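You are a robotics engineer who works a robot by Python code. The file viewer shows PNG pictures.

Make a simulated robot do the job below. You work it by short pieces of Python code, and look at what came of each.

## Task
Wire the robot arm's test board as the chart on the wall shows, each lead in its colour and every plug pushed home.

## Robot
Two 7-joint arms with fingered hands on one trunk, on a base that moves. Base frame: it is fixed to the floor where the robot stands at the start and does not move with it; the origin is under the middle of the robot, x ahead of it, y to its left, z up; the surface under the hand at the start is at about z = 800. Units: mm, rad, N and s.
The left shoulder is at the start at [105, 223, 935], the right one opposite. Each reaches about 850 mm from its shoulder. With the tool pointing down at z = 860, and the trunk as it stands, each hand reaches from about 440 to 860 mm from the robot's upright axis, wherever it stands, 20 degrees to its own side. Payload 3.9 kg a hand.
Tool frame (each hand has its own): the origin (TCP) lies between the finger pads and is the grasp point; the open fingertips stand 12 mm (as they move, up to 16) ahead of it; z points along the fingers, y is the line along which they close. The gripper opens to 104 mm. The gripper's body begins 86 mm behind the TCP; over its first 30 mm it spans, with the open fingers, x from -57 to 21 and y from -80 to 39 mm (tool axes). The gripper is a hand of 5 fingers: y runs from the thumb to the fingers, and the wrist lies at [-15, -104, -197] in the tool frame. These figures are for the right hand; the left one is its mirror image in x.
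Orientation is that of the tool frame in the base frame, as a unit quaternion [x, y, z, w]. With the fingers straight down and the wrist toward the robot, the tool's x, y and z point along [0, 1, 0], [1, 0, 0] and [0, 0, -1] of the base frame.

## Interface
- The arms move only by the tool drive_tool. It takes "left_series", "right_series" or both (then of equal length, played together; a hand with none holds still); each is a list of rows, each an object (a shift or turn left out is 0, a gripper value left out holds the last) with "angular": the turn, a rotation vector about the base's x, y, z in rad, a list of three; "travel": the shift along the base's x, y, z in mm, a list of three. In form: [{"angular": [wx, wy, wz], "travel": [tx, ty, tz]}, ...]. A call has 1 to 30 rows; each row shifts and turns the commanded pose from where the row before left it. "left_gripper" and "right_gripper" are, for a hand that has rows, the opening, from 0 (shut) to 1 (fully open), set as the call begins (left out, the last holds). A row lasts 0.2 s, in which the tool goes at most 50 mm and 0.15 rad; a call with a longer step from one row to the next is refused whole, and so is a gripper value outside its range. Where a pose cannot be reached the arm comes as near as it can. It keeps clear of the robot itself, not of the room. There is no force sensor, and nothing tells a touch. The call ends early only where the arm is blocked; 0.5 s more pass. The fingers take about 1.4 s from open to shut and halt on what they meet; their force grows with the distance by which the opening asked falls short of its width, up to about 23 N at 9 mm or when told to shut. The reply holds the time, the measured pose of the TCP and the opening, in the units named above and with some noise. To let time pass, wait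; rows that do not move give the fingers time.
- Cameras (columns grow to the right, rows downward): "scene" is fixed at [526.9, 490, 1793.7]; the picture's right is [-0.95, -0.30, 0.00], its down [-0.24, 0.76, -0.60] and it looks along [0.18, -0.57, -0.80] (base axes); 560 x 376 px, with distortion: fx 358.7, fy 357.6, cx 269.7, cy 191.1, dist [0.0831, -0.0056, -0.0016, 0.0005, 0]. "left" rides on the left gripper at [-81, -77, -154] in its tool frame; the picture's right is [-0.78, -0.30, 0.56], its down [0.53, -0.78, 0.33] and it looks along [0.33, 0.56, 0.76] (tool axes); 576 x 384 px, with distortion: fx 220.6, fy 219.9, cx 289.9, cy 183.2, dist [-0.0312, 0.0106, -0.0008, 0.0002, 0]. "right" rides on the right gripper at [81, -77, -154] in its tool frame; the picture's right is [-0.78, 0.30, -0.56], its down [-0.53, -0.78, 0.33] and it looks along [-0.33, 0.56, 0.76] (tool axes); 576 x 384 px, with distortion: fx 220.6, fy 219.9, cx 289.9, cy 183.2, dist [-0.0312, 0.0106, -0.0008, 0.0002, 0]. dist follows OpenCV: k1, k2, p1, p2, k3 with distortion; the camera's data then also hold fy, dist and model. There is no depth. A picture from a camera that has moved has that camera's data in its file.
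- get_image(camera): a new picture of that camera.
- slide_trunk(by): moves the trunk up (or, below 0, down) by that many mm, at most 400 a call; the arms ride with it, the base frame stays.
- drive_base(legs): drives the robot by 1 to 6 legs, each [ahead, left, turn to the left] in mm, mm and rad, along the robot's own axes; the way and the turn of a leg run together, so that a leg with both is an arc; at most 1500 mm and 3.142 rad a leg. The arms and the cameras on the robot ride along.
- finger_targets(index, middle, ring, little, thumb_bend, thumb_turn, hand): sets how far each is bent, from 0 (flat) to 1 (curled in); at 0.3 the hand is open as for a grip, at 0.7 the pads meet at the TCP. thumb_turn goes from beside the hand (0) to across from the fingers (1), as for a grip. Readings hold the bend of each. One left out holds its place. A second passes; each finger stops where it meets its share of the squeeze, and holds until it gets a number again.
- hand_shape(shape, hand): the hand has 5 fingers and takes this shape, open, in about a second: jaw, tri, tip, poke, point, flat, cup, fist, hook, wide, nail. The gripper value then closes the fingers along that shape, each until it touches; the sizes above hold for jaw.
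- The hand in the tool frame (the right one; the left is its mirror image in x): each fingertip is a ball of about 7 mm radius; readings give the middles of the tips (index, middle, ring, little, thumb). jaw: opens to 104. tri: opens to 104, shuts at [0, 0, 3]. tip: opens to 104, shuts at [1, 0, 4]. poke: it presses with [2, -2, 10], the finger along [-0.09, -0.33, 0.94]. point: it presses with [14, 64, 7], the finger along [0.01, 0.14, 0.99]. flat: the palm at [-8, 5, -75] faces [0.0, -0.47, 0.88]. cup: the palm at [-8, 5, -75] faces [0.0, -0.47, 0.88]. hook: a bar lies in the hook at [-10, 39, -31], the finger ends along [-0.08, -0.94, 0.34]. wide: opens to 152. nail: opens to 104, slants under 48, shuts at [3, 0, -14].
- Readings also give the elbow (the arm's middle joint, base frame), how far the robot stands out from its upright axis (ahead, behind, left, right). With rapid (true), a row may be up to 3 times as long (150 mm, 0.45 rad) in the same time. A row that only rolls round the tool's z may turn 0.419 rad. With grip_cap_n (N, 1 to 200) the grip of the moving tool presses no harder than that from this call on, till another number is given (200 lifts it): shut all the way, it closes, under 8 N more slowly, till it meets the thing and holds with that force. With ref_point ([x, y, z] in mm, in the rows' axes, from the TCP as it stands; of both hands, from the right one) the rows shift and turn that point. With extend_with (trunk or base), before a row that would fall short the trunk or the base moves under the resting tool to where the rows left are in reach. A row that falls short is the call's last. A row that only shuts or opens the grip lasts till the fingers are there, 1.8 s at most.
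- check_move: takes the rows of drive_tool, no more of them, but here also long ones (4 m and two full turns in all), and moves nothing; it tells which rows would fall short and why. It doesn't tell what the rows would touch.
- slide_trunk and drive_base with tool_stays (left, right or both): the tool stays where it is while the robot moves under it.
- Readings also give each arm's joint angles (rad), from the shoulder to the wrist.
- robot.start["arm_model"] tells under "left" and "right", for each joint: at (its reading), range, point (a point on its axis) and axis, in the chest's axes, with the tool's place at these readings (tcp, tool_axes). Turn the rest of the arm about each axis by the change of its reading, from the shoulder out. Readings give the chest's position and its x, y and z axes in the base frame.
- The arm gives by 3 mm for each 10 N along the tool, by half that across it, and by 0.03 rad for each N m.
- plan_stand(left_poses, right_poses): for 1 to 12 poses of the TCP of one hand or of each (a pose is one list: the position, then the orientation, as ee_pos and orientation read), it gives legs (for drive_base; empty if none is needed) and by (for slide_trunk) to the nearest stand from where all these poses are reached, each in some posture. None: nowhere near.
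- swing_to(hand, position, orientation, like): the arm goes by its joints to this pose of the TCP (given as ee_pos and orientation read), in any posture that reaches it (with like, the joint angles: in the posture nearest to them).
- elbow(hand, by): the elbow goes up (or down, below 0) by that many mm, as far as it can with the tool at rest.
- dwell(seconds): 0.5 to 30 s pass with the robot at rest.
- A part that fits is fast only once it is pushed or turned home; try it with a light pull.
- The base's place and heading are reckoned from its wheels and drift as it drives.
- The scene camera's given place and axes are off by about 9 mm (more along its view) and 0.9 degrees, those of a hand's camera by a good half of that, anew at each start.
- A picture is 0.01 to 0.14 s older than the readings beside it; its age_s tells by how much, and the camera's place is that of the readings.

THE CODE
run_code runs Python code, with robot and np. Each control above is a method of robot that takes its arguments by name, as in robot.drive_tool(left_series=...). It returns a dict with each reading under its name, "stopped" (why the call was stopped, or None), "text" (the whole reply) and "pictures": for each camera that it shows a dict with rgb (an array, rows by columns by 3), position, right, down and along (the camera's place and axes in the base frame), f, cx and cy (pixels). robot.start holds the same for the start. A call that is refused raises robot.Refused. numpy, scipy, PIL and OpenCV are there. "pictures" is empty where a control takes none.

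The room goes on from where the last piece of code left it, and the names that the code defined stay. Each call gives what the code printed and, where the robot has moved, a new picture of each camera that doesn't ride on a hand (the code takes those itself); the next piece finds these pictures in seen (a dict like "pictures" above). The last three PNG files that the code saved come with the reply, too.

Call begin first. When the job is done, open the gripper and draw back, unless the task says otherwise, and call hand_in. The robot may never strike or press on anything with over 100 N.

Request:
begin()

```text
The code runs in /workdir/runs/start0.
time: 0.0
left_ee_pos: [450.7, 196.4, 1109.6]
left_orientation: [0.708, 0.707, -0.001, -0.001]
left_width: 103.8
left_shape: jaw
left_bend: [0.3, 0.3, 0.3, 0.3, 0.3, 0.97]
left_fingertips: [[-6.5, 58.6, 4.1], [11.7, 59.0, 4.5], [28.4, 59.6, 0.0], [43.3, 56.9, -18.7], [-0.3, -59.6, 1.9]]
left_joint angles: [2.621, 0.745, -1.157, 1.719, 1.691, -2.012, 1.011]
left_elbow: [295.4, 431.9, 1107.4]
right_ee_pos: [440.4, -244.5, 1175.6]
right_orientation: [0.707, 0.707, -0.001, -0.001]
right_width: 103.7
right_shape: jaw
right_bend: [0.3, 0.3, 0.3, 0.3, 0.3, 0.97]
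right_fingertips: [[5.9, 58.6, 2.9], [-11.1, 58.5, 4.1], [-28.3, 59.2, 0.0], [-43.5, 56.7, -19.1], [-0.3, -59.3, 2.2]]
right_joint angles: [2.868, 0.757, -1.356, 1.463, -1.377, 2.012, -2.368]
right_elbow: [251.7, -433.5, 1141.6]
trunk travel left (down, up): [-79.0, 312.0]
robot x, y, heading: [1.0, 2.3, -0.0]
stands out: [526.0, 451.0, 509.0, 507.0]
chest position: [69.8, -0.0, 947.4]
chest axes: [[0.9408, 0.0001, -0.3389], [0.0, 1.0, 0.0001], [0.3389, -0.0001, 0.9408]]
at 0 s; pictures: scene
```

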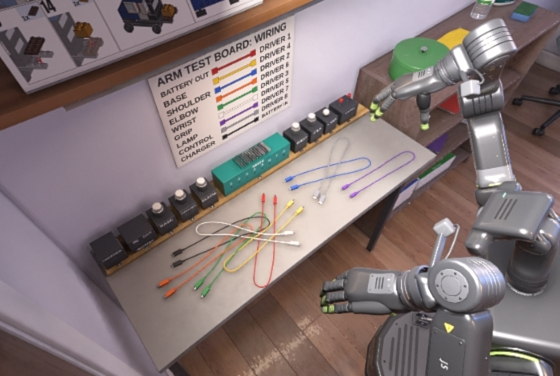

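```python
import numpy as np, cv2, json
from PIL import Image
print(robot.start.keys())
for k,v in robot.start.items():
    if k not in('pictures','text'): print(k, v)
def save(img,name,scale=1):
    im=Image.fromarray(img)
    if scale!=1: im=im.resize((int(im.width*scale),int(im.height*scale)),Image.LANCZOS)
    im.save(name)
r=robot.get_image(camera='scene'); print(r.keys()); print({k:v for k,v in r['pictures']['scene'].items() if k!='rgb'})
save(r['pictures']['scene']['rgb'],'scene.png',3)
for c in ['left','right']:
    r=robot.get_image(camera=c); p=r['pictures'][c]; print({k:v for k,v in p.items() if k!='rgb'})
    save(p['rgb'],c+'.png',2)
```

```text
dict_keys(['stopped', 'text', 'time', 'left_ee_pos', 'left_orientation', 'left_width', 'left_shape', 'left_bend', 'left_fingertips', 'left_joint angles', 'left_elbow', 'right_ee_pos', 'right_orientation', 'right_width', 'right_shape', 'right_bend', 'right_fingertips', 'right_joint angles', 'right_elbow', 'trunk travel left (down, up)', 'robot x, y, heading', 'stands out', 'chest position', 'chest axes', 'pictures', 'arm_model'])
stopped None
time 0.0
left_ee_pos [450.7, 196.4, 1109.6]
left_orientation [0.708, 0.707, -0.001, -0.001]
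left_width 103.8
left_shape jaw
left_bend [0.3, 0.3, 0.3, 0.3, 0.3, 0.97]
left_fingertips [[-6.5, 58.6, 4.1], [11.7, 59.0, 4.5], [28.4, 59.6, 0.0], [43.3, 56.9, -18.7], [-0.3, -59.6, 1.9]]
left_joint angles [2.621, 0.745, -1.157, 1.719, 1.691, -2.012, 1.011]
left_elbow [295.4, 431.9, 1107.4]
right_ee_pos [440.4, -244.5, 1175.6]
right_orientation [0.707, 0.707, -0.001, -0.001]
right_width 103.7
right_shape jaw
right_bend [0.3, 0.3, 0.3, 0.3, 0.3, 0.97]
right_fingertips [[5.9, 58.6, 2.9], [-11.1, 58.5, 4.1], [-28.3, 59.2, 0.0], [-43.5, 56.7, -19.1], [-0.3, -59.3, 2.2]]
right_joint angles [2.868, 0.757, -1.356, 1.463, -1.377, 2.012, -2.368]
right_elbow [251.7, -433.5, 1141.6]
trunk travel left (down, up) [-79.0, 312.0]
robot x, y, heading [1.0, 2.3, -0.0]
stands out [526.0, 451.0, 509.0, 507.0]
chest position [69.8, -0.0, 947.4]
chest axes [[0.9408, 0.0001, -0.3389], [0.0, 1.0, 0.0001], [0.3389, -0.0001, 0.9408]]
arm_model {'left': {'at': [2.62079, 0.74508, -1.1568, 1.7188, 1.69053, -2.01184, 1.00985], 'range': [[-1.15192, 2.96706], [-0.40143, 2.56563], [-2.56563, 2.56563], [0.03491, 2.51327], [-2.86234, 2.86234], [-2.00713, 2.00713], [-3.00197, 3.00197]], 'point': [[37.7, 153.7, 0.1], [37.7, 223.2, 0.0], [73.5, 289.8, 62.8], [156.2, 431.9, 223.9], [154.1, 369.3, 300.3], [134.5, 211.9, 431.2], [180.6, 211.8, 401.1]], 'axis': [[0.0, -1.0, 0.0001], [-0.8685, 0.0001, 0.4956], [-0.3643, -0.6782, -0.6383], [0.9303, -0.2957, -0.2168], [0.095, 0.7654, -0.6365], [-0.4628, -0.5321, -0.709], [-0.8376, 0.0005, 0.5463]], 'slides': [False, False, False, False, False, False, False], 'tcp': [299.8, 196.7, 281.2], 'tool_axes': [[0.0003, 1.0, -0.0004], [0.9404, -0.0001, 0.3401], [0.3401, -0.0005, -0.9404]]}, 'right': {'at': [2.86758, 0.75782, -1.3563, 1.46259, -1.37741, 2.01202, -2.36911],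 'range': [[-1.15192, 2.96706], [-0.40143, 2.56563], [-2.56563, 2.56563], [0.03491, 2.51327], [-2.86234, 2.86234], [-2.00713, 2.00713], [-3.00197, 3.00197]], 'point': [[37.6, -153.4, 0.1], [37.6, -222.9, 0.1], [56.8, -290.5, 68.9], [101.0, -433.9, 243.4], [104.6, -388.0, 330.9], [103.8, -258.1, 490.3], [149.9, -258.1, 460.3]], 'axis': [[0.0, -1.0, 0.0001], [0.9633, -0.0001, -0.2684], [0.1949, -0.6872, 0.6998], [-0.9805, -0.1546, 0.1213], [-0.0036, 0.6314, 0.7754], [-0.3812, 0.716, -0.5848], [0.8375, -0.0004, -0.5465]], 'slides': [False, False, False, False, False, False, False], 'tcp': [269.1, -243.2, 340.3], 'tool_axes': [[0.0002, 1.0, -0.0004], [0.9404, 0.0, 0.34], [0.34, -0.0005, -0.9404]]}}
dict_keys(['stopped', 'text', 'taken', 'pictures'])
{'position': array([ 526.9,  490. , 1793.7]), 'right': array([-0.9527, -0.3039,  0.    ]), 'down': array([-0.2437,  0.7641, -0.5973]), 'along': array([ 0.1815, -0.569 , -0.8021]), 'f': 358.7, 'cx': 269.7, 'cy': 191.1, 'fy': 357.6, 'dist': array([ 0.0831, -0.0056, -0.0016,  0.0005,  0.    ]), 'model': 'radial', 'age_s': 0.11}
{'position': array([ 372.4,  115.5, 1264.3]), 'right': array([-0.2982, -0.7762, -0.5555]), 'down': array([-0.7779,  0.5349, -0.3298]), 'along': array([ 0.5531,  0.3338, -0.7633]), 'f': 220.6, 'cx': 289.9, 'cy': 183.2, 'fy': 219.9, 'dist': array([-0.0312,  0.0106, -0.0008,  0.0002,  0.    ]), 'model': 'radial', 'age_s': 0.136}
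{'position': array([ 365.8, -162.4, 1328.7]), 'right': array([ 0.2979, -0.7751,  0.5572]), 'down': array([-0.777 , -0.5359, -0.3301]), 'along': array([ 0.5545, -0.3346, -0.762 ]), 'f': 220.6, 'cx': 289.9, 'cy': 183.2, 'fy': 219.9, 'dist': array([-0.0312,  0.0106, -0.0008,  0.0002,  0.    ]), 'model': 'radial', 'age_s': 0.12}
at 0 s; pictures: scene.png, left.png, right.png
```

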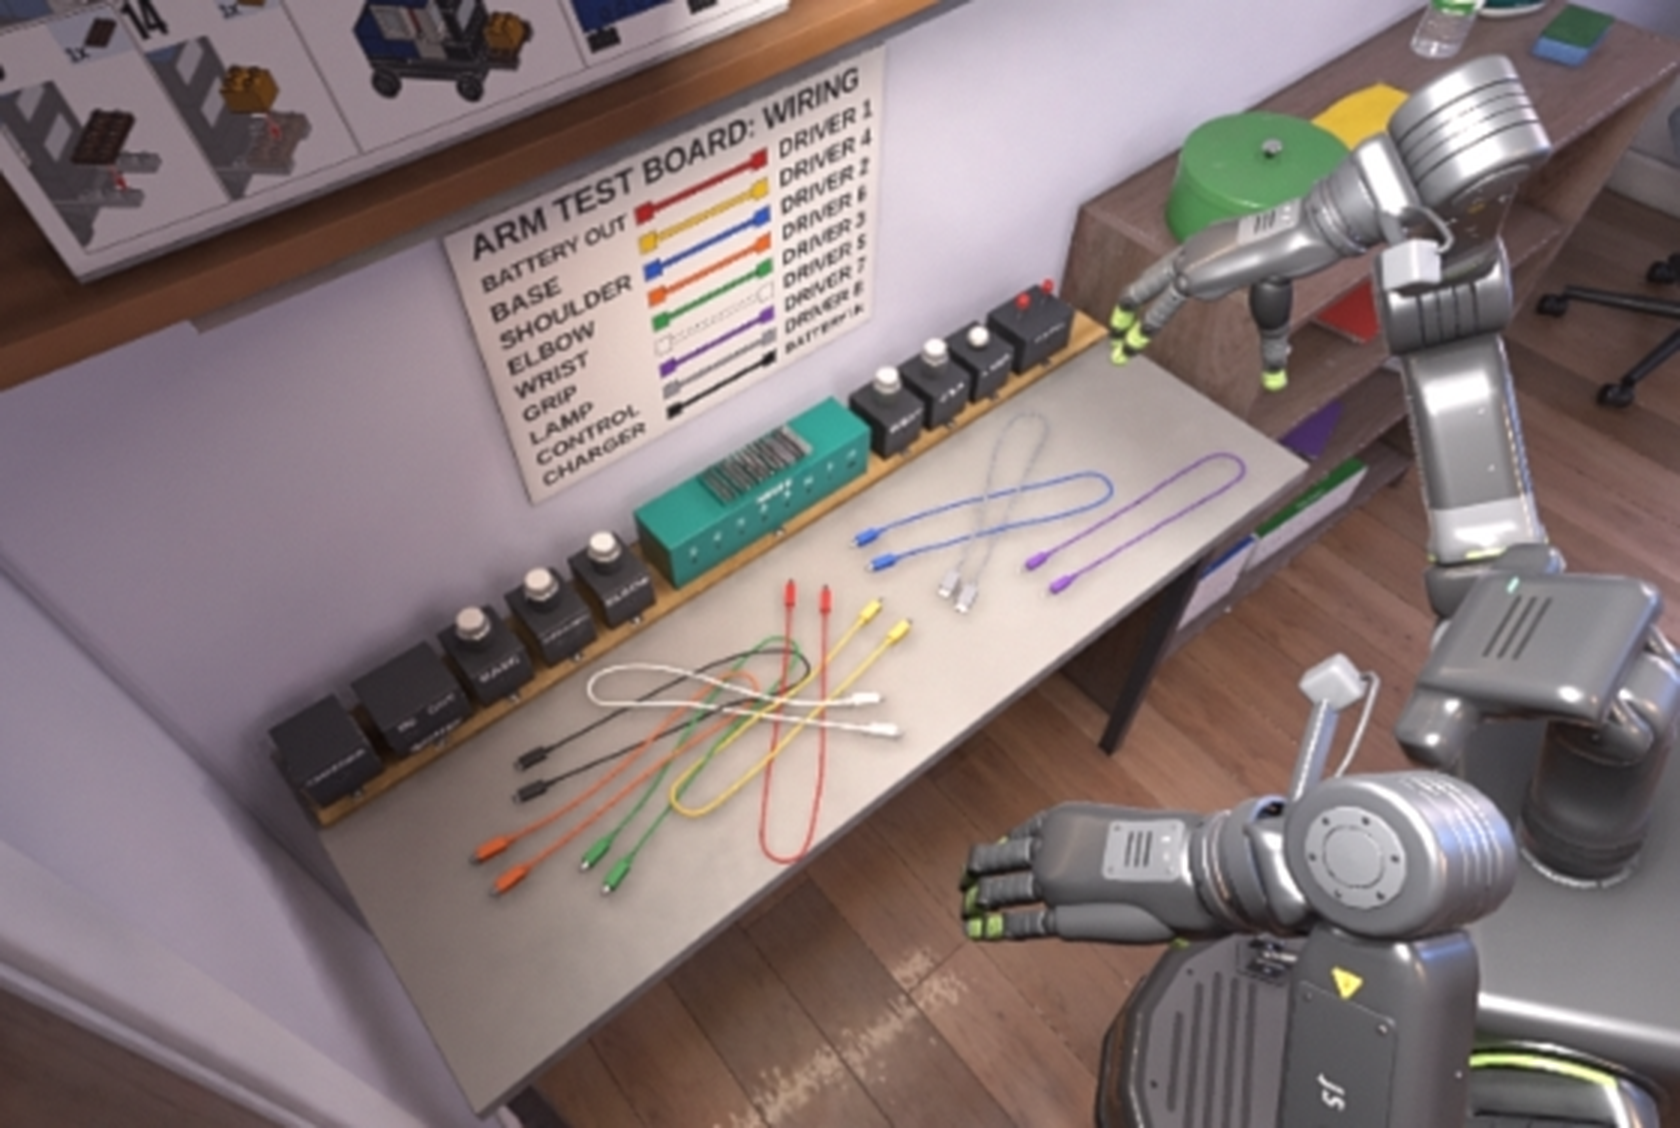

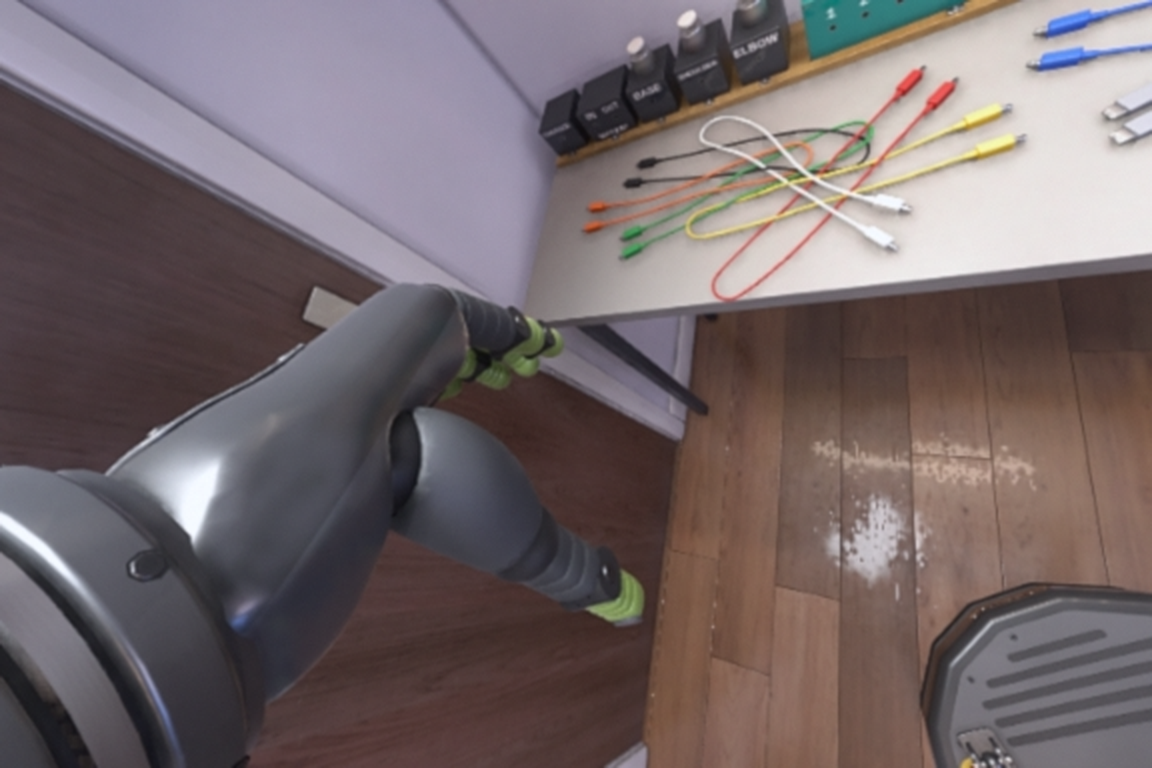

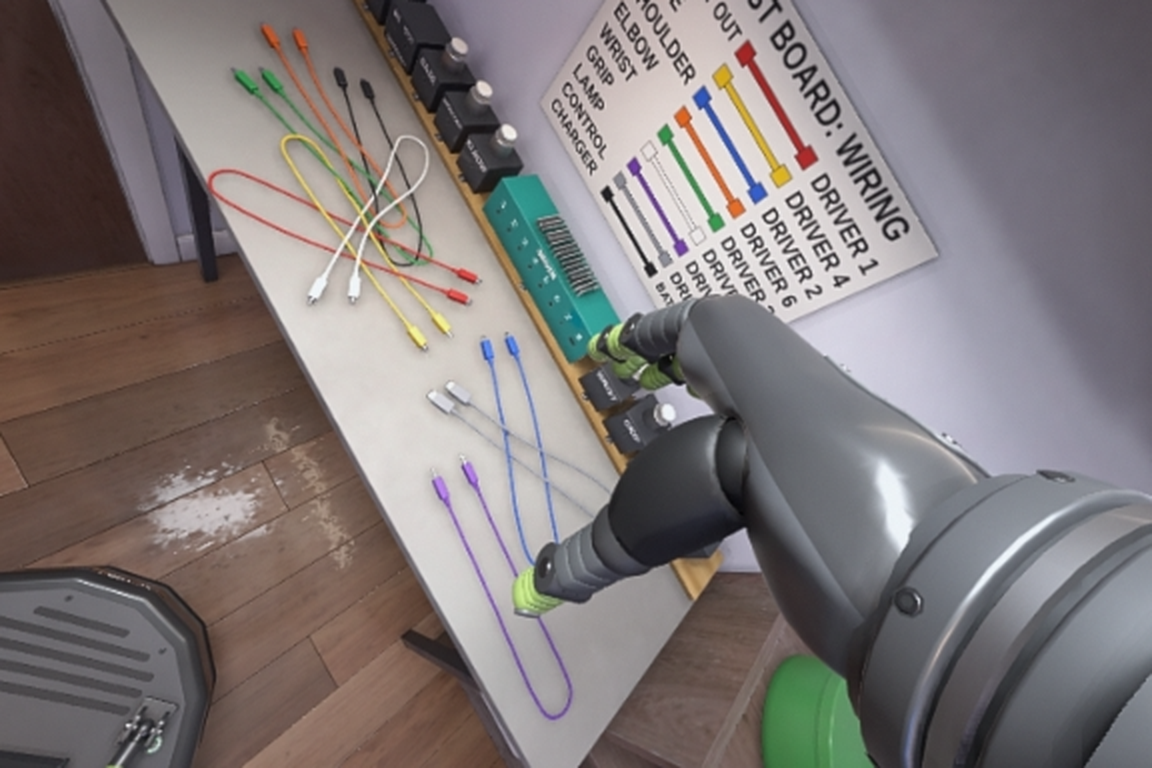

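```python
from scipy.spatial.transform import Rotation as Rot
np.set_printoptions(precision=3,suppress=True,linewidth=150)
def Kd(p):
    return np.array([[p['f'],0,p['cx']],[0,p.get('fy',p['f']),p['cy']],[0,0,1.]]), np.array(p['dist'],float)
def Rc(p): return np.stack([p['right'],p['down'],p['along']],1).astype(float)
def ray(p,uv):
    K,d=Kd(p); n=cv2.undistortPointsIter(np.array([[uv]],float),K,d,None,None,(3,50,1e-9))[0,0]
    v=Rc(p)@np.array([n[0],n[1],1.]); return v/np.linalg.norm(v)
def onz(p,uv,z):
    v=ray(p,uv); o=np.array(p['position'],float); return o+v*(z-o[2])/v[2]
def proj(p,X):
    X=np.atleast_2d(np.array(X,float)); K,d=Kd(p)
    Xc=(X-np.array(p['position'],float))@Rc(p)
    uv,_=cv2.projectPoints(Xc,np.zeros(3),np.zeros(3),K,d); return uv[:,0]
def tri(obs):
    A=np.zeros((3,3));b=np.zeros(3)
    for p,uv in obs:
        v=ray(p,uv);M=np.eye(3)-np.outer(v,v);A+=M;b+=M@np.array(p['position'],float)
    X=np.linalg.solve(A,b)
    return X,[np.round(proj(p,X)[0]-uv,1) for p,uv in obs]
def pic(c): return robot.get_image(camera=c)['pictures'][c]
S0=pic('scene');L0=pic('left');R0=pic('right')
for n,uv in dict(fl=(478/3,1112/3),fr=(1308/3,467/3),bl=(322/3,826/3),br=(1110/3,333/3)).items(): print(n,onz(S0,uv,800))
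# red plug 
print(tri([(S0,(790/3,595/3)),(L0,(910/2,82/2)),(R0,(467/2,276/2))]))
print(tri([(S0,(1037/3,561/3)),(R0,(470/2,474/2))]))
print(tri([(S0,(490/3,849/3)),(L0,(598/2,207/2)),(R0,(300/2,40/2))]))
# driver top left front corner
print(tri([(S0,(664/3,549/3)),(R0,(485/2,207/2))]))
print(tri([(S0,(676/3,586/3)),(L0,(812/2,58/2))]))
a=S0['rgb'][10:180,140:310]
save(a,'a.png',6)
```

```text
fl [842.81  396.529 800.   ]
fr [ 221.869 -553.354  800.   ]
bl [1106.274  218.285  800.   ]
br [ 485.476 -729.413  800.   ]
(array([ 764.489, -175.322,  806.244]), [array([-0.8, -0.3]), array([ 2.3, -0.1]), array([-0.8, -0.7])])
(array([ 510.781, -300.632,  819.137]), [array([-1. , -1.2]), array([-2.1,  1.3])])
(array([946.639, 189.738, 795.745]), [array([-0.5, -0.7]), array([0.8, 0.6]), array([-0.7, -0.9])])
(array([ 893.057, -154.536,  833.767]), [array([2.7, 5.6]), array([ 6.3, -2.6])])
(array([ 882.263, -135.053,  821.575]), [array([-0.1,  0.7]), array([ 0.6, -1. ])])
at 0 s; pictures: a.png
```

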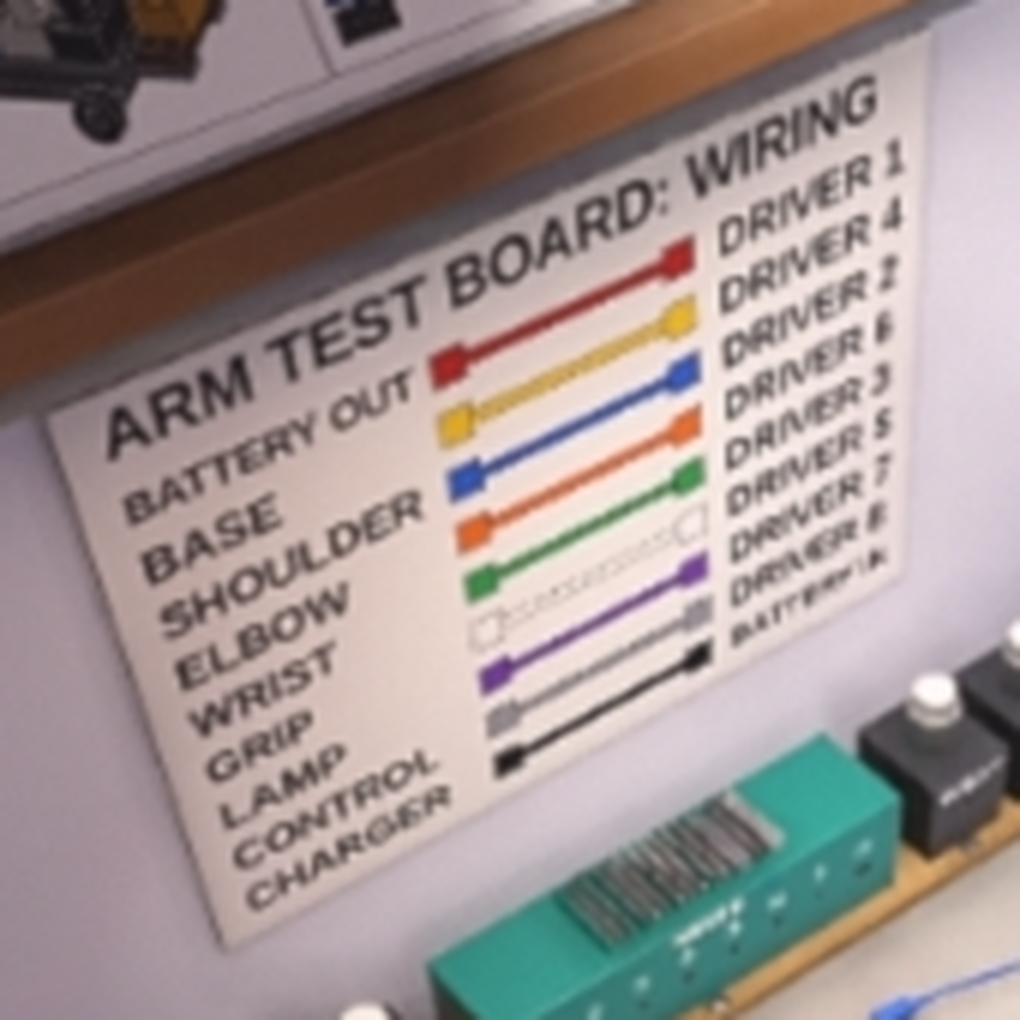

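```python
import time
print(tri([(L0,(1030/2,585/2)),(R0,(100/2,568/2))]))
for z in (0,200,300): print(z,onz(L0,(925/2,690/2),z),onz(L0,(970/2,602/2),z),onz(L0,(1030/2,585/2),z),onz(R0,(212/2,680/2),z),onz(R0,(170/2,590/2),z))
for sh in ['tip','nail']:
    r=robot.hand_shape(shape=sh,hand='right'); print(sh,r['right_bend'],r['right_fingertips'],r['right_width'])
for g in (0.5,0.3,0.2,0.1):
    r=robot.drive_tool(right_series=[{}],right_gripper=g); print(g,r['right_bend'],r['right_fingertips'],r['right_width'])
print(r['text'])
save(pic('right')['rgb'],'right.png',2)
save(pic('scene')['rgb'][0:200,340:560],'a.png',5)
```

```text
(array([283.29 ,   1.37 , 418.555]), [array([0.8, 1. ]), array([ 0.9, -0.9])])
0 [136.04  215.937   0.   ] [247.06   50.365   0.   ] [242.741 -55.169   0.   ] [ 124.672 -220.26     0.   ] [244.154 -50.596   0.   ]
200 [173.43  200.049 200.   ] [266.888  60.669 200.   ] [263.252 -28.171 200.   ] [ 160.967 -211.55   200.   ] [262.464 -67.425 200.   ]
300 [192.125 192.104 300.   ] [276.802  65.821 300.   ] [273.507 -14.672 300.   ] [ 179.115 -207.196  300.   ] [271.619 -75.84  300.   ]
tip [0.31, 0.9, 0.92, 0.92, 0.3, 0.97] [[-0.3, 58.2, 3.6], [-8.8, -3.9, -41.9], [-24.7, -7.8, -49.6], [-36.8, -9.5, -56.0], [-0.3, -59.3, 2.2]] 103.3
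nail [0.3, 0.93, 0.95, 0.96, 0.3, 0.97] [[0.0, 57.8, 1.5], [-8.9, -4.3, -47.2], [-25.3, -7.3, -55.2], [-36.0, -7.3, -61.3], [-0.7, -60.5, 1.5]] 103.9
0.5 [0.57, 0.93, 0.95, 0.96, 0.38, 1.0] [[-0.1, 32.2, -10.9], [-8.9, -4.3, -47.2], [-25.5, -8.0, -56.2], [-36.1, -7.2, -61.6], [-0.1, -33.7, -11.9]] 52.1
0.3 [0.7, 0.93, 0.95, 0.96, 0.5, 1.0] [[2.0, 22.4, -13.5], [-8.9, -4.3, -47.2], [-23.3, -9.1, -55.0], [-36.1, -7.2, -61.6], [2.3, -23.7, -15.1]] 30.7
0.2 [0.72, 0.93, 0.95, 0.96, 0.5, 1.0] [[2.7, 16.7, -14.0], [-8.9, -4.3, -47.2], [-25.4, -7.4, -55.1], [-37.9, -8.3, -61.8], [2.2, -17.6, -15.0]] 19.9
0.1 [0.74, 0.93, 0.95, 0.96, 0.5, 1.0] [[2.8, 12.1, -12.8], [-8.9, -4.3, -47.2], [-25.1, -7.2, -55.8], [-37.9, -8.3, -61.8], [3.7, -12.6, -14.9]] 9.8
time: 8.2
left_ee_pos: [450.7, 196.3, 1109.6]
left_orientation: [0.708, 0.707, -0.001, -0.001]
left_width: 103.8
left_shape: jaw
left_bend: [0.3, 0.3, 0.3, 0.3, 0.3, 0.97]
left_fingertips: [[-6.5, 58.6, 4.1], [11.7, 59.0, 4.5], [28.4, 59.6, 0.0], [43.3, 56.9, -18.7], [-0.3, -59.6, 1.9]]
left_joint angles: [2.62, 0.745, -1.157, 1.717, 1.691, -2.012, 1.011]
left_elbow: [295.4, 431.9, 1107.4]
right_ee_pos: [439.1, -242.7, 1176.2]
right_orientation: [0.707, 0.707, -0.001, -0.001]
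right_width: 9.8
right_shape: nail
right_bend: [0.74, 0.93, 0.95, 0.96, 0.5, 1.0]
right_fingertips: [[2.8, 12.1, -12.8], [-8.9, -4.3, -47.2], [-25.1, -7.2, -55.8], [-37.9, -8.3, -61.8], [3.7, -12.6, -14.9]]
right_joint angles: [2.869, 0.756, -1.356, 1.459, -1.377, 2.016, -2.37]
right_elbow: [247.7, -433.5, 1142.0]
right joints allow a turn about the tool's z of: [0.175, -0.698]
trunk travel left (down, up): [-79.0, 312.0]
robot x, y, heading: [1.0, 2.3, -0.0]
stands out: [526.0, 451.0, 508.0, 507.0]
chest position: [69.7, -0.0, 947.4]
chest axes: [[0.9408, 0.0001, -0.3389], [0.0, 1.0, 0.0001], [0.3389, -0.0001, 0.9408]]
at 8 s; pictures: scene, right.png, a.png
```

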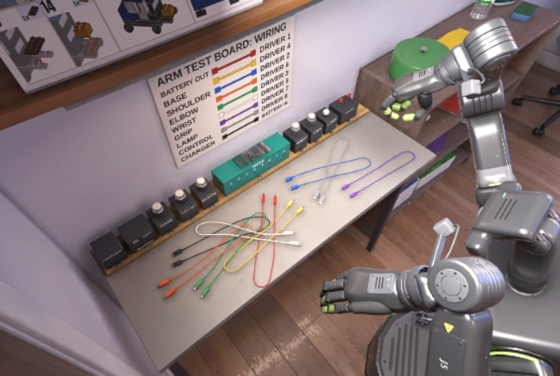

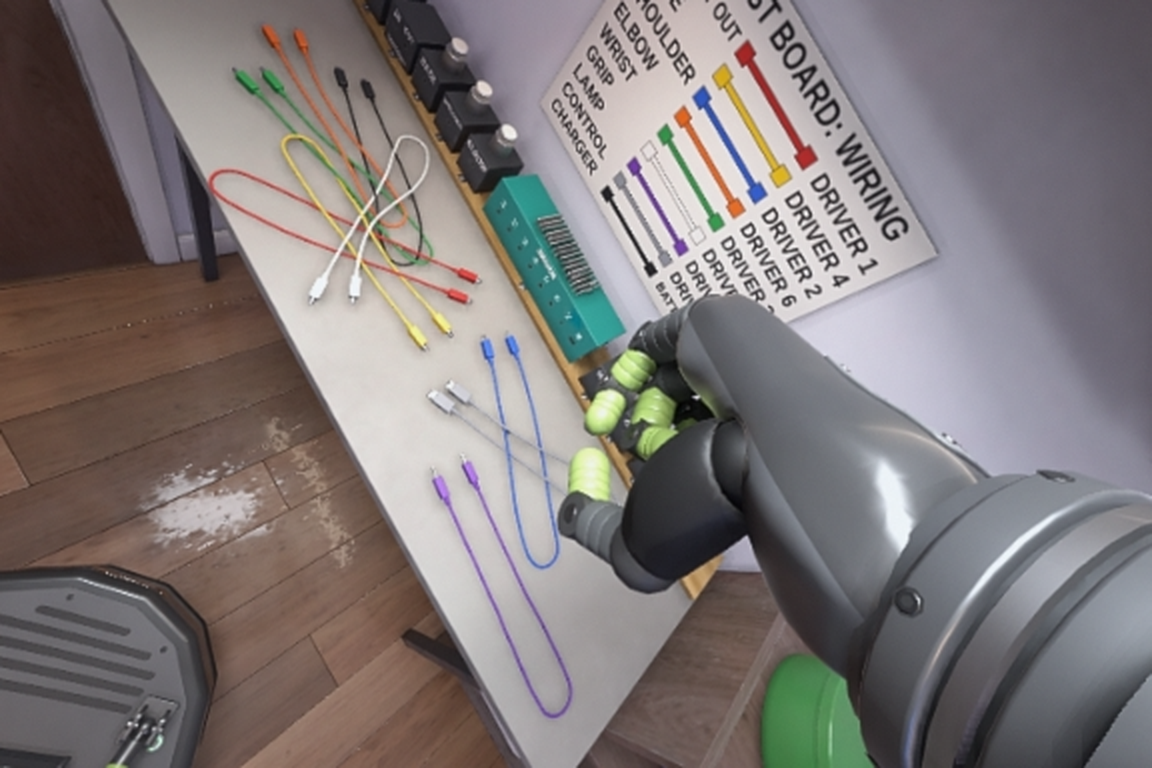

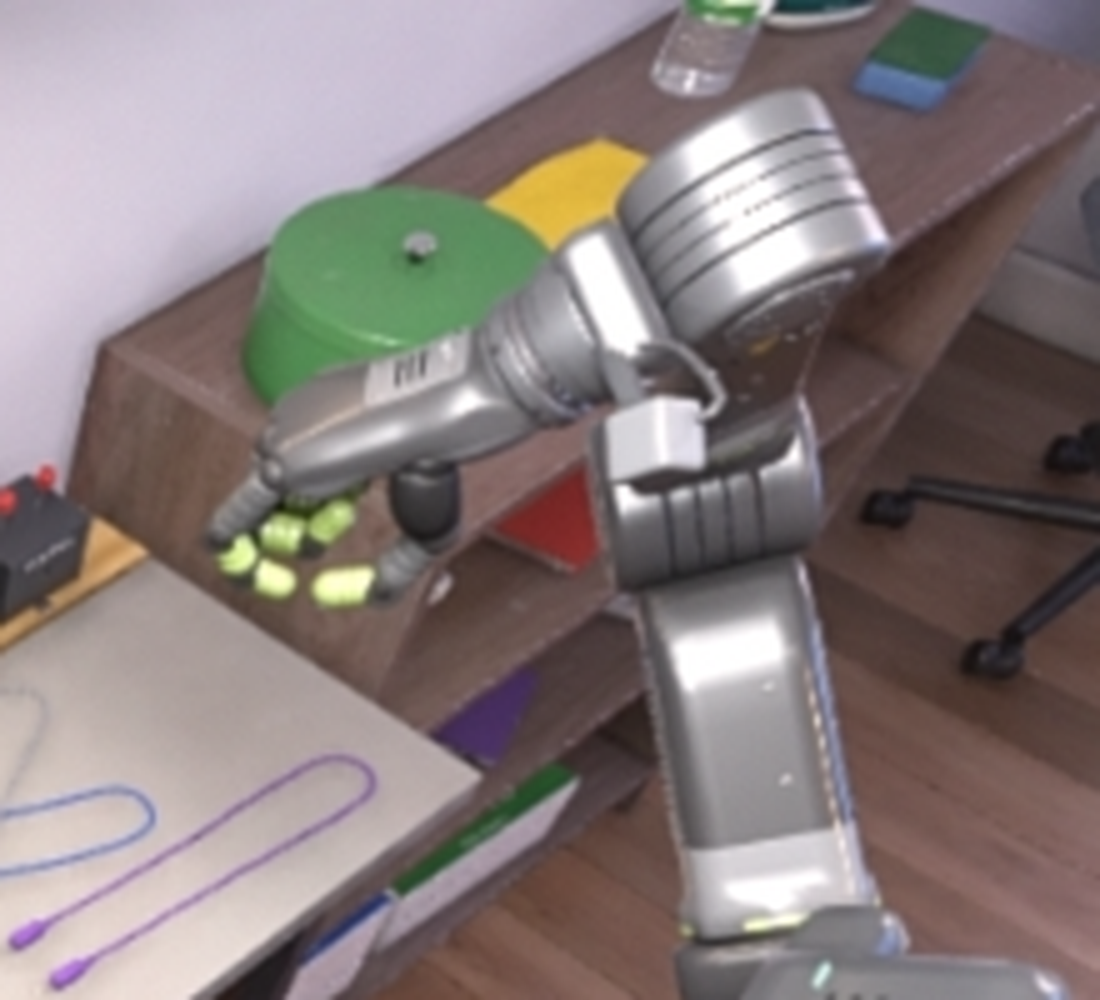

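```python
r=robot.hand_shape(shape='tip',hand='right')
ims=[]
for g in (0.3,0.2,0.1,0):
    r=robot.drive_tool(right_series=[{}],right_gripper=g); print(g,r['right_bend'],r['right_fingertips'],r['right_width'])
    if g==0.1:
        save(pic('right')['rgb'],'right.png',2)
        save(pic('scene')['rgb'][0:200,340:560],'a.png',5)
AM=robot.start['arm_model']
def fk(h,q,full=False):
    m=AM[h]; R=np.eye(3); t=np.zeros(3); pts=[];axs=[]
    for i in range(7):
        a=np.array(m['axis'][i]);a=a/np.linalg.norm(a);p=np.array(m['point'][i])
        pts.append(R@p+t);axs.append(R@a)
        Ri=Rot.from_rotvec(a*(q[i]-m['at'][i])).as_matrix()
        t=R@(p-Ri@p)+t; R=R@Ri
    P=R@np.array(m['tcp'])+t; A=R@np.array(m['tool_axes']).T
    return (P,A,np.array(pts),np.array(axs)) if full else (P,A)
for h in('left','right'):
    P,A,pts,axs=fk(h,r[h+'_joint angles'],True)
    C=np.array(r['chest axes']).T
    print(C@P+r['chest position'],r[h+'_ee_pos']); print((pts-P)@A); print(axs@A)
    print(fk(h,np.zeros(7),True))
```

```text
0.3 [0.58, 0.93, 0.95, 0.96, 0.59, 1.0] [[-0.9, 21.3, 4.0], [-8.9, -4.3, -47.2], [-25.9, -6.8, -54.8], [-36.2, -8.3, -61.1], [-0.1, -23.0, 3.2]] 30.9
0.2 [0.62, 0.93, 0.95, 0.96, 0.63, 1.0] [[0.4, 16.9, 3.5], [-7.6, -2.7, -47.2], [-25.9, -6.8, -54.8], [-36.2, -8.3, -61.1], [0.1, -17.0, 2.7]] 20.3
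0.1 [0.66, 0.93, 0.95, 0.96, 0.66, 1.0] [[0.5, 11.4, 4.2], [-8.7, -4.2, -46.9], [-25.3, -7.5, -55.5], [-36.2, -8.3, -61.1], [-0.3, -13.0, 2.8]] 10.5
0 [0.7, 0.93, 0.95, 0.96, 0.7, 1.0] [[1.3, 4.5, 3.4], [-8.7, -4.2, -46.9], [-25.3, -7.5, -55.5], [-36.4, -7.6, -61.5], [0.0, -7.0, 2.7]] 0.0
[ 447.36   196.784 1110.27 ] [450.7, 196.3, 1109.6]
[[ -42.137 -342.123  175.86 ]
 [  27.363 -342.048  175.785]
 [  93.76  -286.967  128.678]
 [ 235.345 -154.308    4.809]
 [ 172.65  -130.369  -67.69 ]
 [  15.09  -104.435 -197.286]
 [  15.016  -71.319 -153.301]]
[[-1.    -0.002  0.002]
 [-0.001 -0.649 -0.761]
 [-0.676 -0.56   0.479]
 [-0.296  0.801  0.52 ]
 [ 0.766 -0.126  0.63 ]
 [-0.531 -0.677  0.51 ]
 [ 0.    -0.602 -0.799]]
(array([   4.302,  208.041, -850.313]), array([[-0. ,  0.8, -0.6],
       [ 1. ,  0. , -0. ],
       [ 0. , -0.6, -0.8]]), array([[  37.7  ,  153.7  ,    0.1  ],
       [  37.654,  223.2  ,    0.174],
       [  37.913,  223.122,  -98.116],
       [  58.377,  223.128, -327.39 ],
       [  38.566,  223.131, -424.176],
       [  39.081,  223.112, -629.83 ],
       [  39.249,  223.052, -684.886]]), array([[ 0.   , -1.   ,  0.   ],
       [ 1.   ,  0.   ,  0.002],
       [-0.002,  0.   ,  1.   ],
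       [ 0.   , -1.   ,  0.   ],
       [-0.002, -0.   ,  1.   ],
       [ 0.   , -1.   ,  0.   ],
       [-0.002, -0.   ,  1.   ]]))
[ 437.549 -243.474 1177.033] [439.1, -242.7, 1176.2]
[[  90.017 -332.322  242.474]
 [  20.517 -332.25   242.567]
 [ -46.983 -290.863  184.242]
 [-190.138 -190.191   34.798]
 [-144.466 -157.338  -46.509]
 [ -14.993 -104.448 -197.255]
 [ -14.972  -71.296 -153.369]]
[[-1.     0.001  0.001]
 [ 0.002  0.817  0.577]
 [-0.686  0.421 -0.593]
 [-0.157 -0.882 -0.444]
 [ 0.629  0.258 -0.733]
 [ 0.717 -0.557  0.42 ]
 [-0.     0.602  0.799]]
(array([   3.945, -208.   , -850.437]), array([[-0. ,  0.8, -0.6],
       [ 1. ,  0. , -0. ],
       [-0. , -0.6, -0.8]]), array([[  37.6  , -153.4  ,    0.1  ],
       [  37.598, -222.9  ,    0.114],
       [  37.786, -222.924,  -98.232],
       [  58.265, -222.922, -327.465],
       [  38.433, -222.91 , -424.33 ],
       [  38.871, -223.   , -629.958],
       [  38.929, -222.969, -684.959]]), array([[ 0.   , -1.   ,  0.   ],
       [-1.   , -0.   , -0.002],
       [ 0.002, -0.   , -1.   ],
       [-0.   , -1.   ,  0.   ],
       [ 0.002,  0.   , -1.   ],
       [ 0.   , -1.   , -0.   ],
       [ 0.002, -0.   , -1.   ]]))
at 14 s; pictures: scene, right.png, a.png
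```

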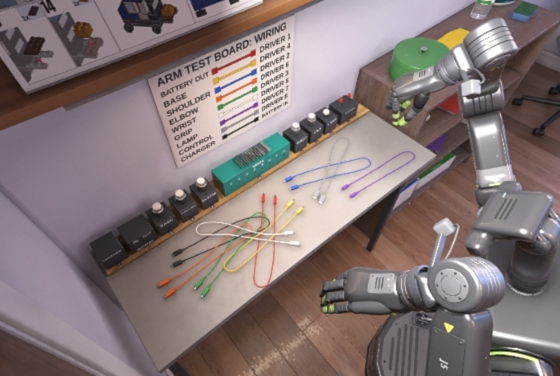

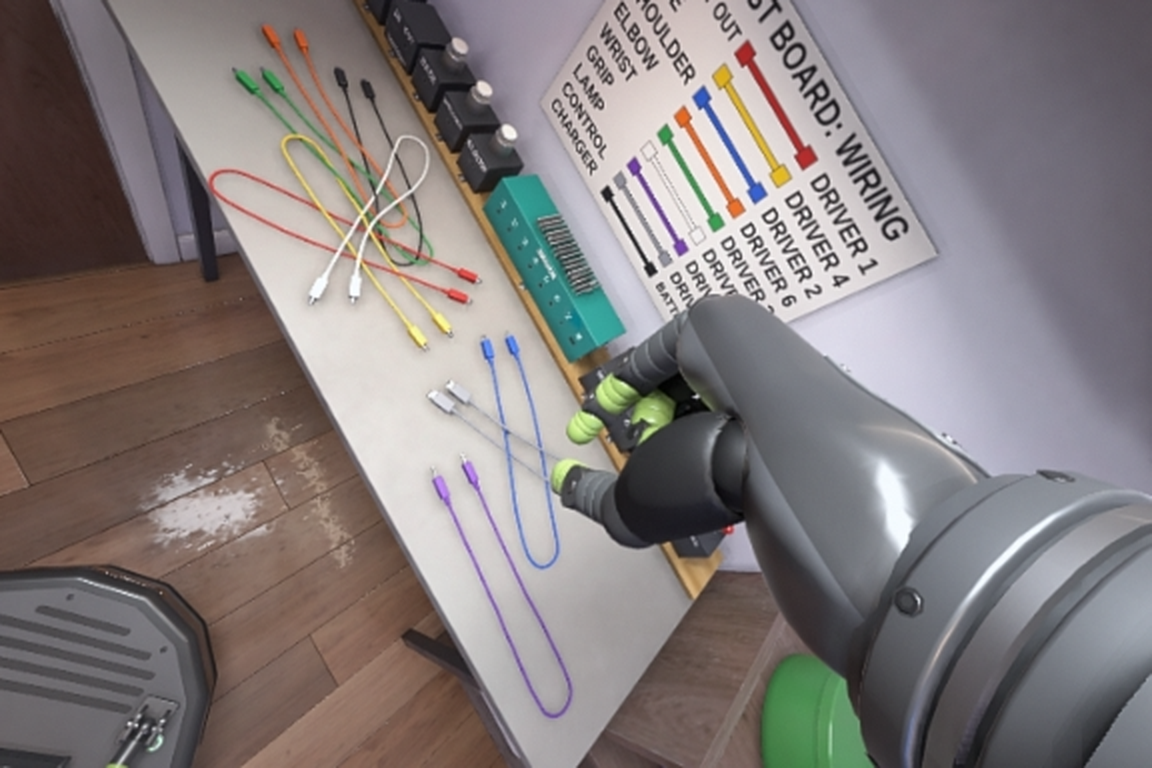

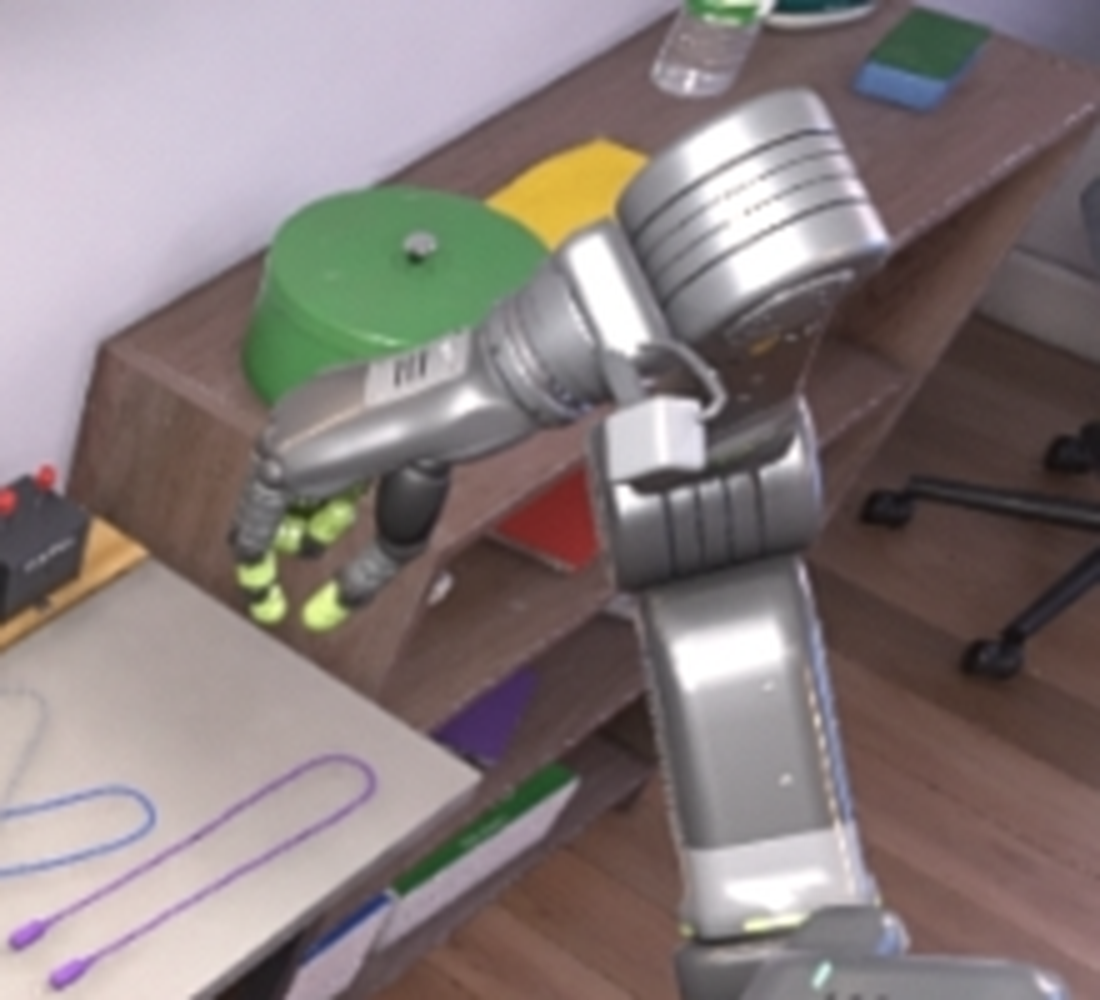

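```python
r=robot.drive_base(legs=[[0,0,-0.579],[40,190,0]]); print(r['text'])
r=robot.hand_shape(shape='tip',hand='left')
r=robot.drive_tool(left_series=[{}],right_series=[{}],left_gripper=0.2,right_gripper=0.2)
L1=pic('left');R1=pic('right')
save(L1['rgb'],'left.png',2);save(R1['rgb'],'right.png',2)
```

```text
time: 17.9
left_ee_pos: [621.5, 64.3, 1109.9]
left_orientation: [0.877, 0.48, -0.001, -0.001]
left_width: 103.8
left_shape: jaw
left_bend: [0.3, 0.3, 0.3, 0.3, 0.3, 0.97]
left_fingertips: [[-6.5, 58.6, 4.1], [11.7, 59.0, 4.5], [28.4, 59.6, 0.0], [43.3, 56.9, -18.7], [-0.3, -59.6, 1.9]]
left_joint angles: [2.62, 0.745, -1.157, 1.717, 1.691, -2.012, 1.009]
left_elbow: [614.7, 342.3, 1103.6]
right_ee_pos: [375.7, -302.3, 1175.9]
right_orientation: [0.877, 0.481, -0.002, -0.001]
right_width: 0.0
right_shape: tip
right_bend: [0.71, 0.93, 0.95, 0.96, 0.7, 1.0]
right_fingertips: [[2.9, -2.4, 2.1], [-9.1, -4.0, -48.0], [-25.1, -7.3, -55.4], [-36.4, -7.6, -61.5], [-6.4, -4.1, 2.4]]
right_joint angles: [2.869, 0.756, -1.356, 1.459, -1.377, 2.014, -2.37]
right_elbow: [113.4, -358.2, 1144.9]
trunk travel left (down, up): [-79.0, 312.0]
robot x, y, heading: [134.9, 140.3, -0.568]
stands out: [526.0, 451.0, 509.0, 506.0]
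chest position: [196.1, 102.3, 947.4]
chest axes: [[0.7928, -0.5065, -0.339], [0.5381, 0.8429, -0.0007], [0.2861, -0.1819, 0.9408]]
at 22 s; pictures: scene, left.png, right.png
```

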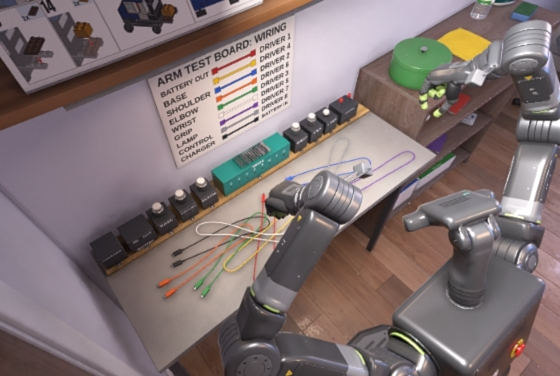

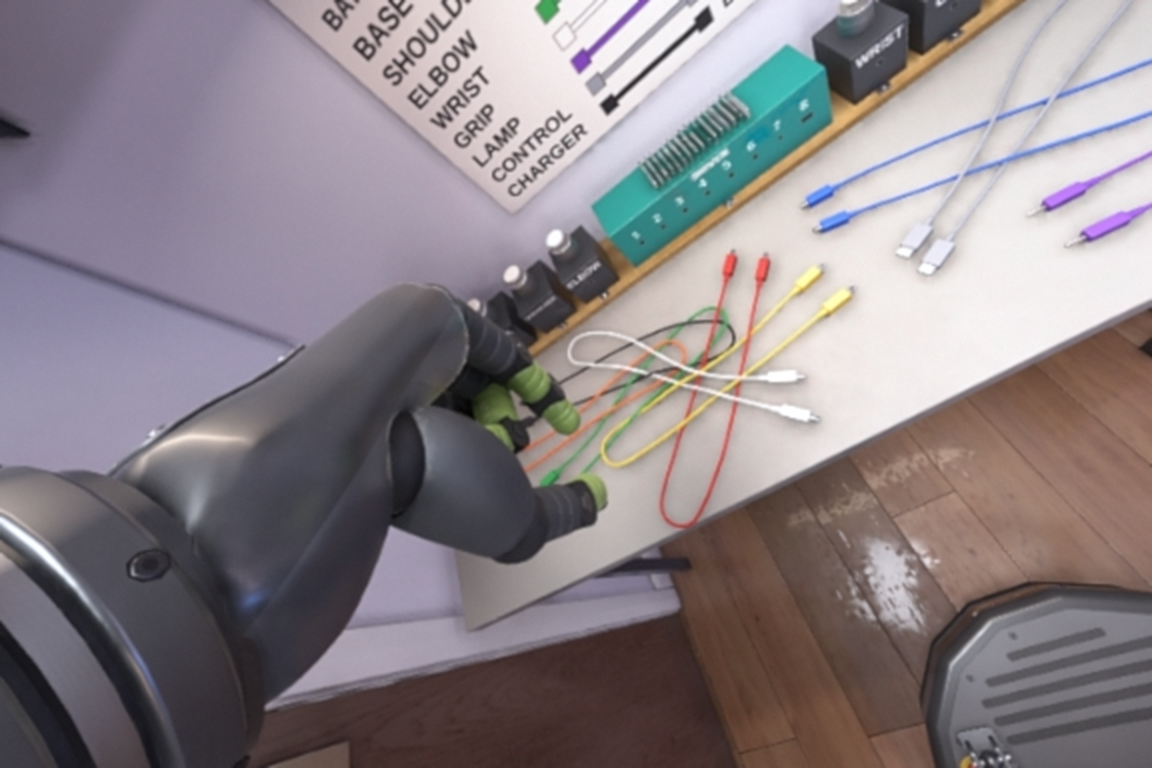

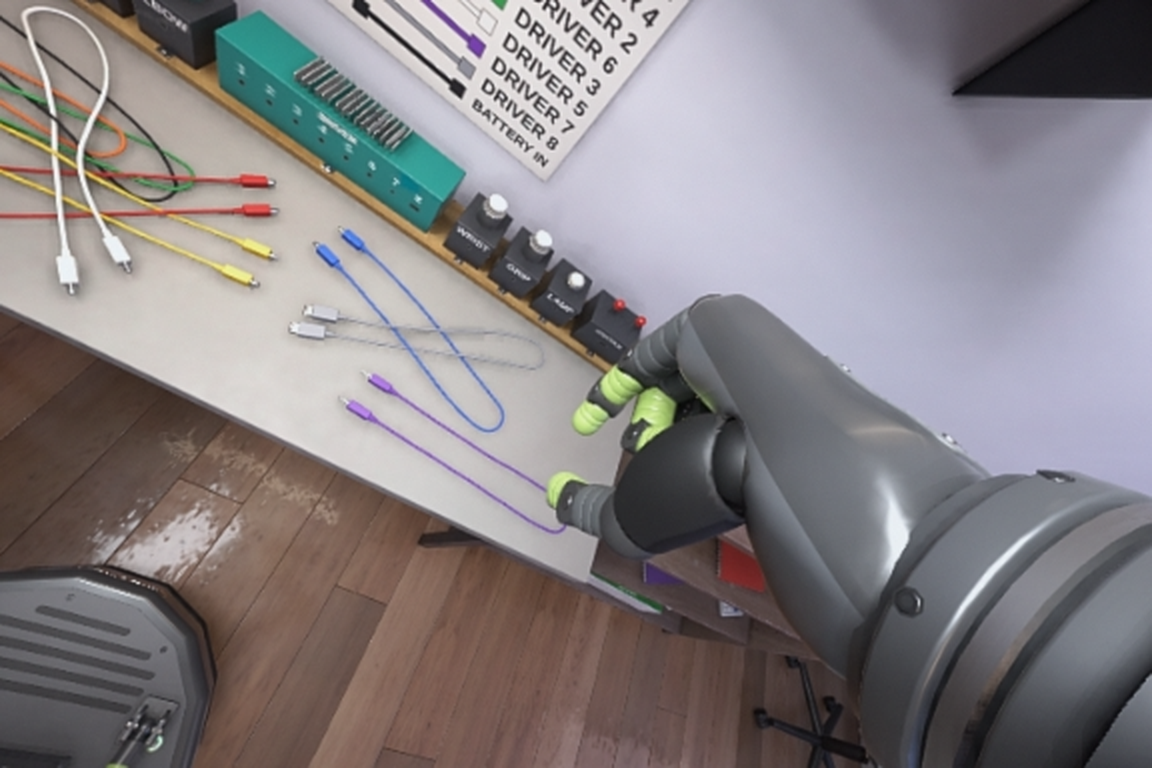

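```python
TH=-0.575
RT=Rot.from_rotvec([0,0,TH]).as_matrix()   # table frame -> base frame
def toT(p): return np.array(p,float)@RT
def toB(p): return np.array(p,float)@RT.T
def picT(c):
    p=dict(pic(c))
    for k in('position','right','down','along'): p[k]=toT(p[k])
    return p
def cvt(p):
    p=dict(p)
    for k in('position','right','down','along'): p[k]=toT(p[k])
    return p
ST={}
def upd(r):
    ST.clear();ST.update(r)
    if r.get('stopped'): print('STOPPED:',r['stopped'])
    return r
def pose(h,r=None):
    r=r or ST
    return toT(r[h+'_ee_pos']), RT.T@Rot.from_quat(r[h+'_orientation']).as_matrix()
upd(r)
S0t,L0t,R0t,L1t,R1t=map(cvt,(S0,L0,R0,L1,R1))
print('chart bl',tri([(S0t,(532/3,505/3)),(L1t,(513/2,213/2)),(R0t,(540/2,104/2))]))
print('chart br',tri([(S0t,(140+900/6,10+580/6)),(R1t,(545/2,181/2))]))
print('drv top back right',tri([(S0t,(834/3,397/3)),(L1t,(790/2,44/2)),(R0t,(624/2,331/2)),(R1t,(465/2,172/2))]))
print('drv top back left',tri([(S0t,(635/3,511/3)),(L1t,(592/2,207/2)),(R0t,(538/2,174/2)),(R1t,(260/2,11/2))]))
print('s8',tri([(L1t,(807/2,118/2)),(R1t,(415/2,212/2))]))
print('s1',tri([(L1t,(641/2,247/2)),(R1t,(241/2,81/2))]))
print('table fl',tri([(S0t,(478/3,1112/3)),(L1t,(468/2,630/2))]))
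print('table fr',tri([(S0t,(1308/3,467/3)),(R1t,(588/2,583/2))]))
r=upd(robot.slide_trunk(by=200,tool_stays='both'));print(r['text'])
```

```text
chart bl (array([927.998, 459.849, 925.719]), [array([-0.9,  0.8]), array([ 3.3, -1.5]), array([-0.2, -2.7])])
chart br (array([902.347,   8.361, 947.257]), [array([0.1, 1.1]), array([ 1.1, -0.8])])
drv top back right (array([872.592,  94.798, 896.185]), [array([-1.4,  1.5]), array([ 4.5, -3.1]), array([-0.1, -2. ]), array([1. , 0.4])])
drv top back left (array([881.905, 368.431, 888.46 ]), [array([-1.,  1.]), array([ 3.1, -2.4]), array([-1.8, -2.7]), array([2.1, 0.4])])
s8 (array([825.049, 122.656, 833.281]), [array([1.4, 1.5]), array([ 0.7, -1.6])])
s1 (array([827.449, 357.069, 830.557]), [array([0.1, 0.1]), array([ 0.1, -0.1])])
table fl (array([493.561, 791.344, 801.392]), [array([-0.6, -0.7]), array([0.4, 0.8])])
table fr (array([ 486.792, -300.769,  837.29 ]), [array([-3.5, -1.3]), array([-0.2,  5.4])])
time: 25.3
left_ee_pos: [620.8, 64.4, 1109.3]
left_orientation: [0.877, 0.48, 0.0, -0.001]
left_width: 20.7
left_shape: tip
left_bend: [0.62, 0.93, 0.95, 0.96, 0.62, 1.0]
left_fingertips: [[-0.3, 16.8, 4.0], [8.4, -4.3, -47.1], [24.8, -7.0, -54.7], [37.2, -9.8, -62.5], [-0.7, -17.9, 3.8]]
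left_joint angles: [1.969, 0.949, -1.482, 2.091, 1.349, -1.524, 1.138]
left_elbow: [575.5, 425.1, 1238.3]
right_ee_pos: [375.3, -303.6, 1175.0]
right_orientation: [0.877, 0.48, 0.0, -0.001]
right_width: 20.5
right_shape: tip
right_bend: [0.61, 0.93, 0.95, 0.96, 0.62, 1.0]
right_fingertips: [[-0.6, 17.5, 3.8], [-8.5, -3.1, -46.7], [-25.1, -7.3, -55.4], [-36.4, -7.6, -61.5], [0.6, -18.2, 2.3]]
right_joint angles: [2.262, 1.03, -1.632, 1.988, -1.597, 1.515, -2.183]
right_elbow: [16.8, -368.5, 1271.6]
trunk travel left (down, up): [-279.0, 112.0]
robot x, y, heading: [134.9, 140.2, -0.568]
stands out: [492.0, 379.0, 543.0, 562.0]
chest position: [123.3, 148.0, 1164.3]
chest axes: [[0.8418, -0.5377, -0.048], [0.5383, 0.8428, 0.0002], [0.0403, -0.026, 0.9988]]
at 25 s; pictures: scene
```

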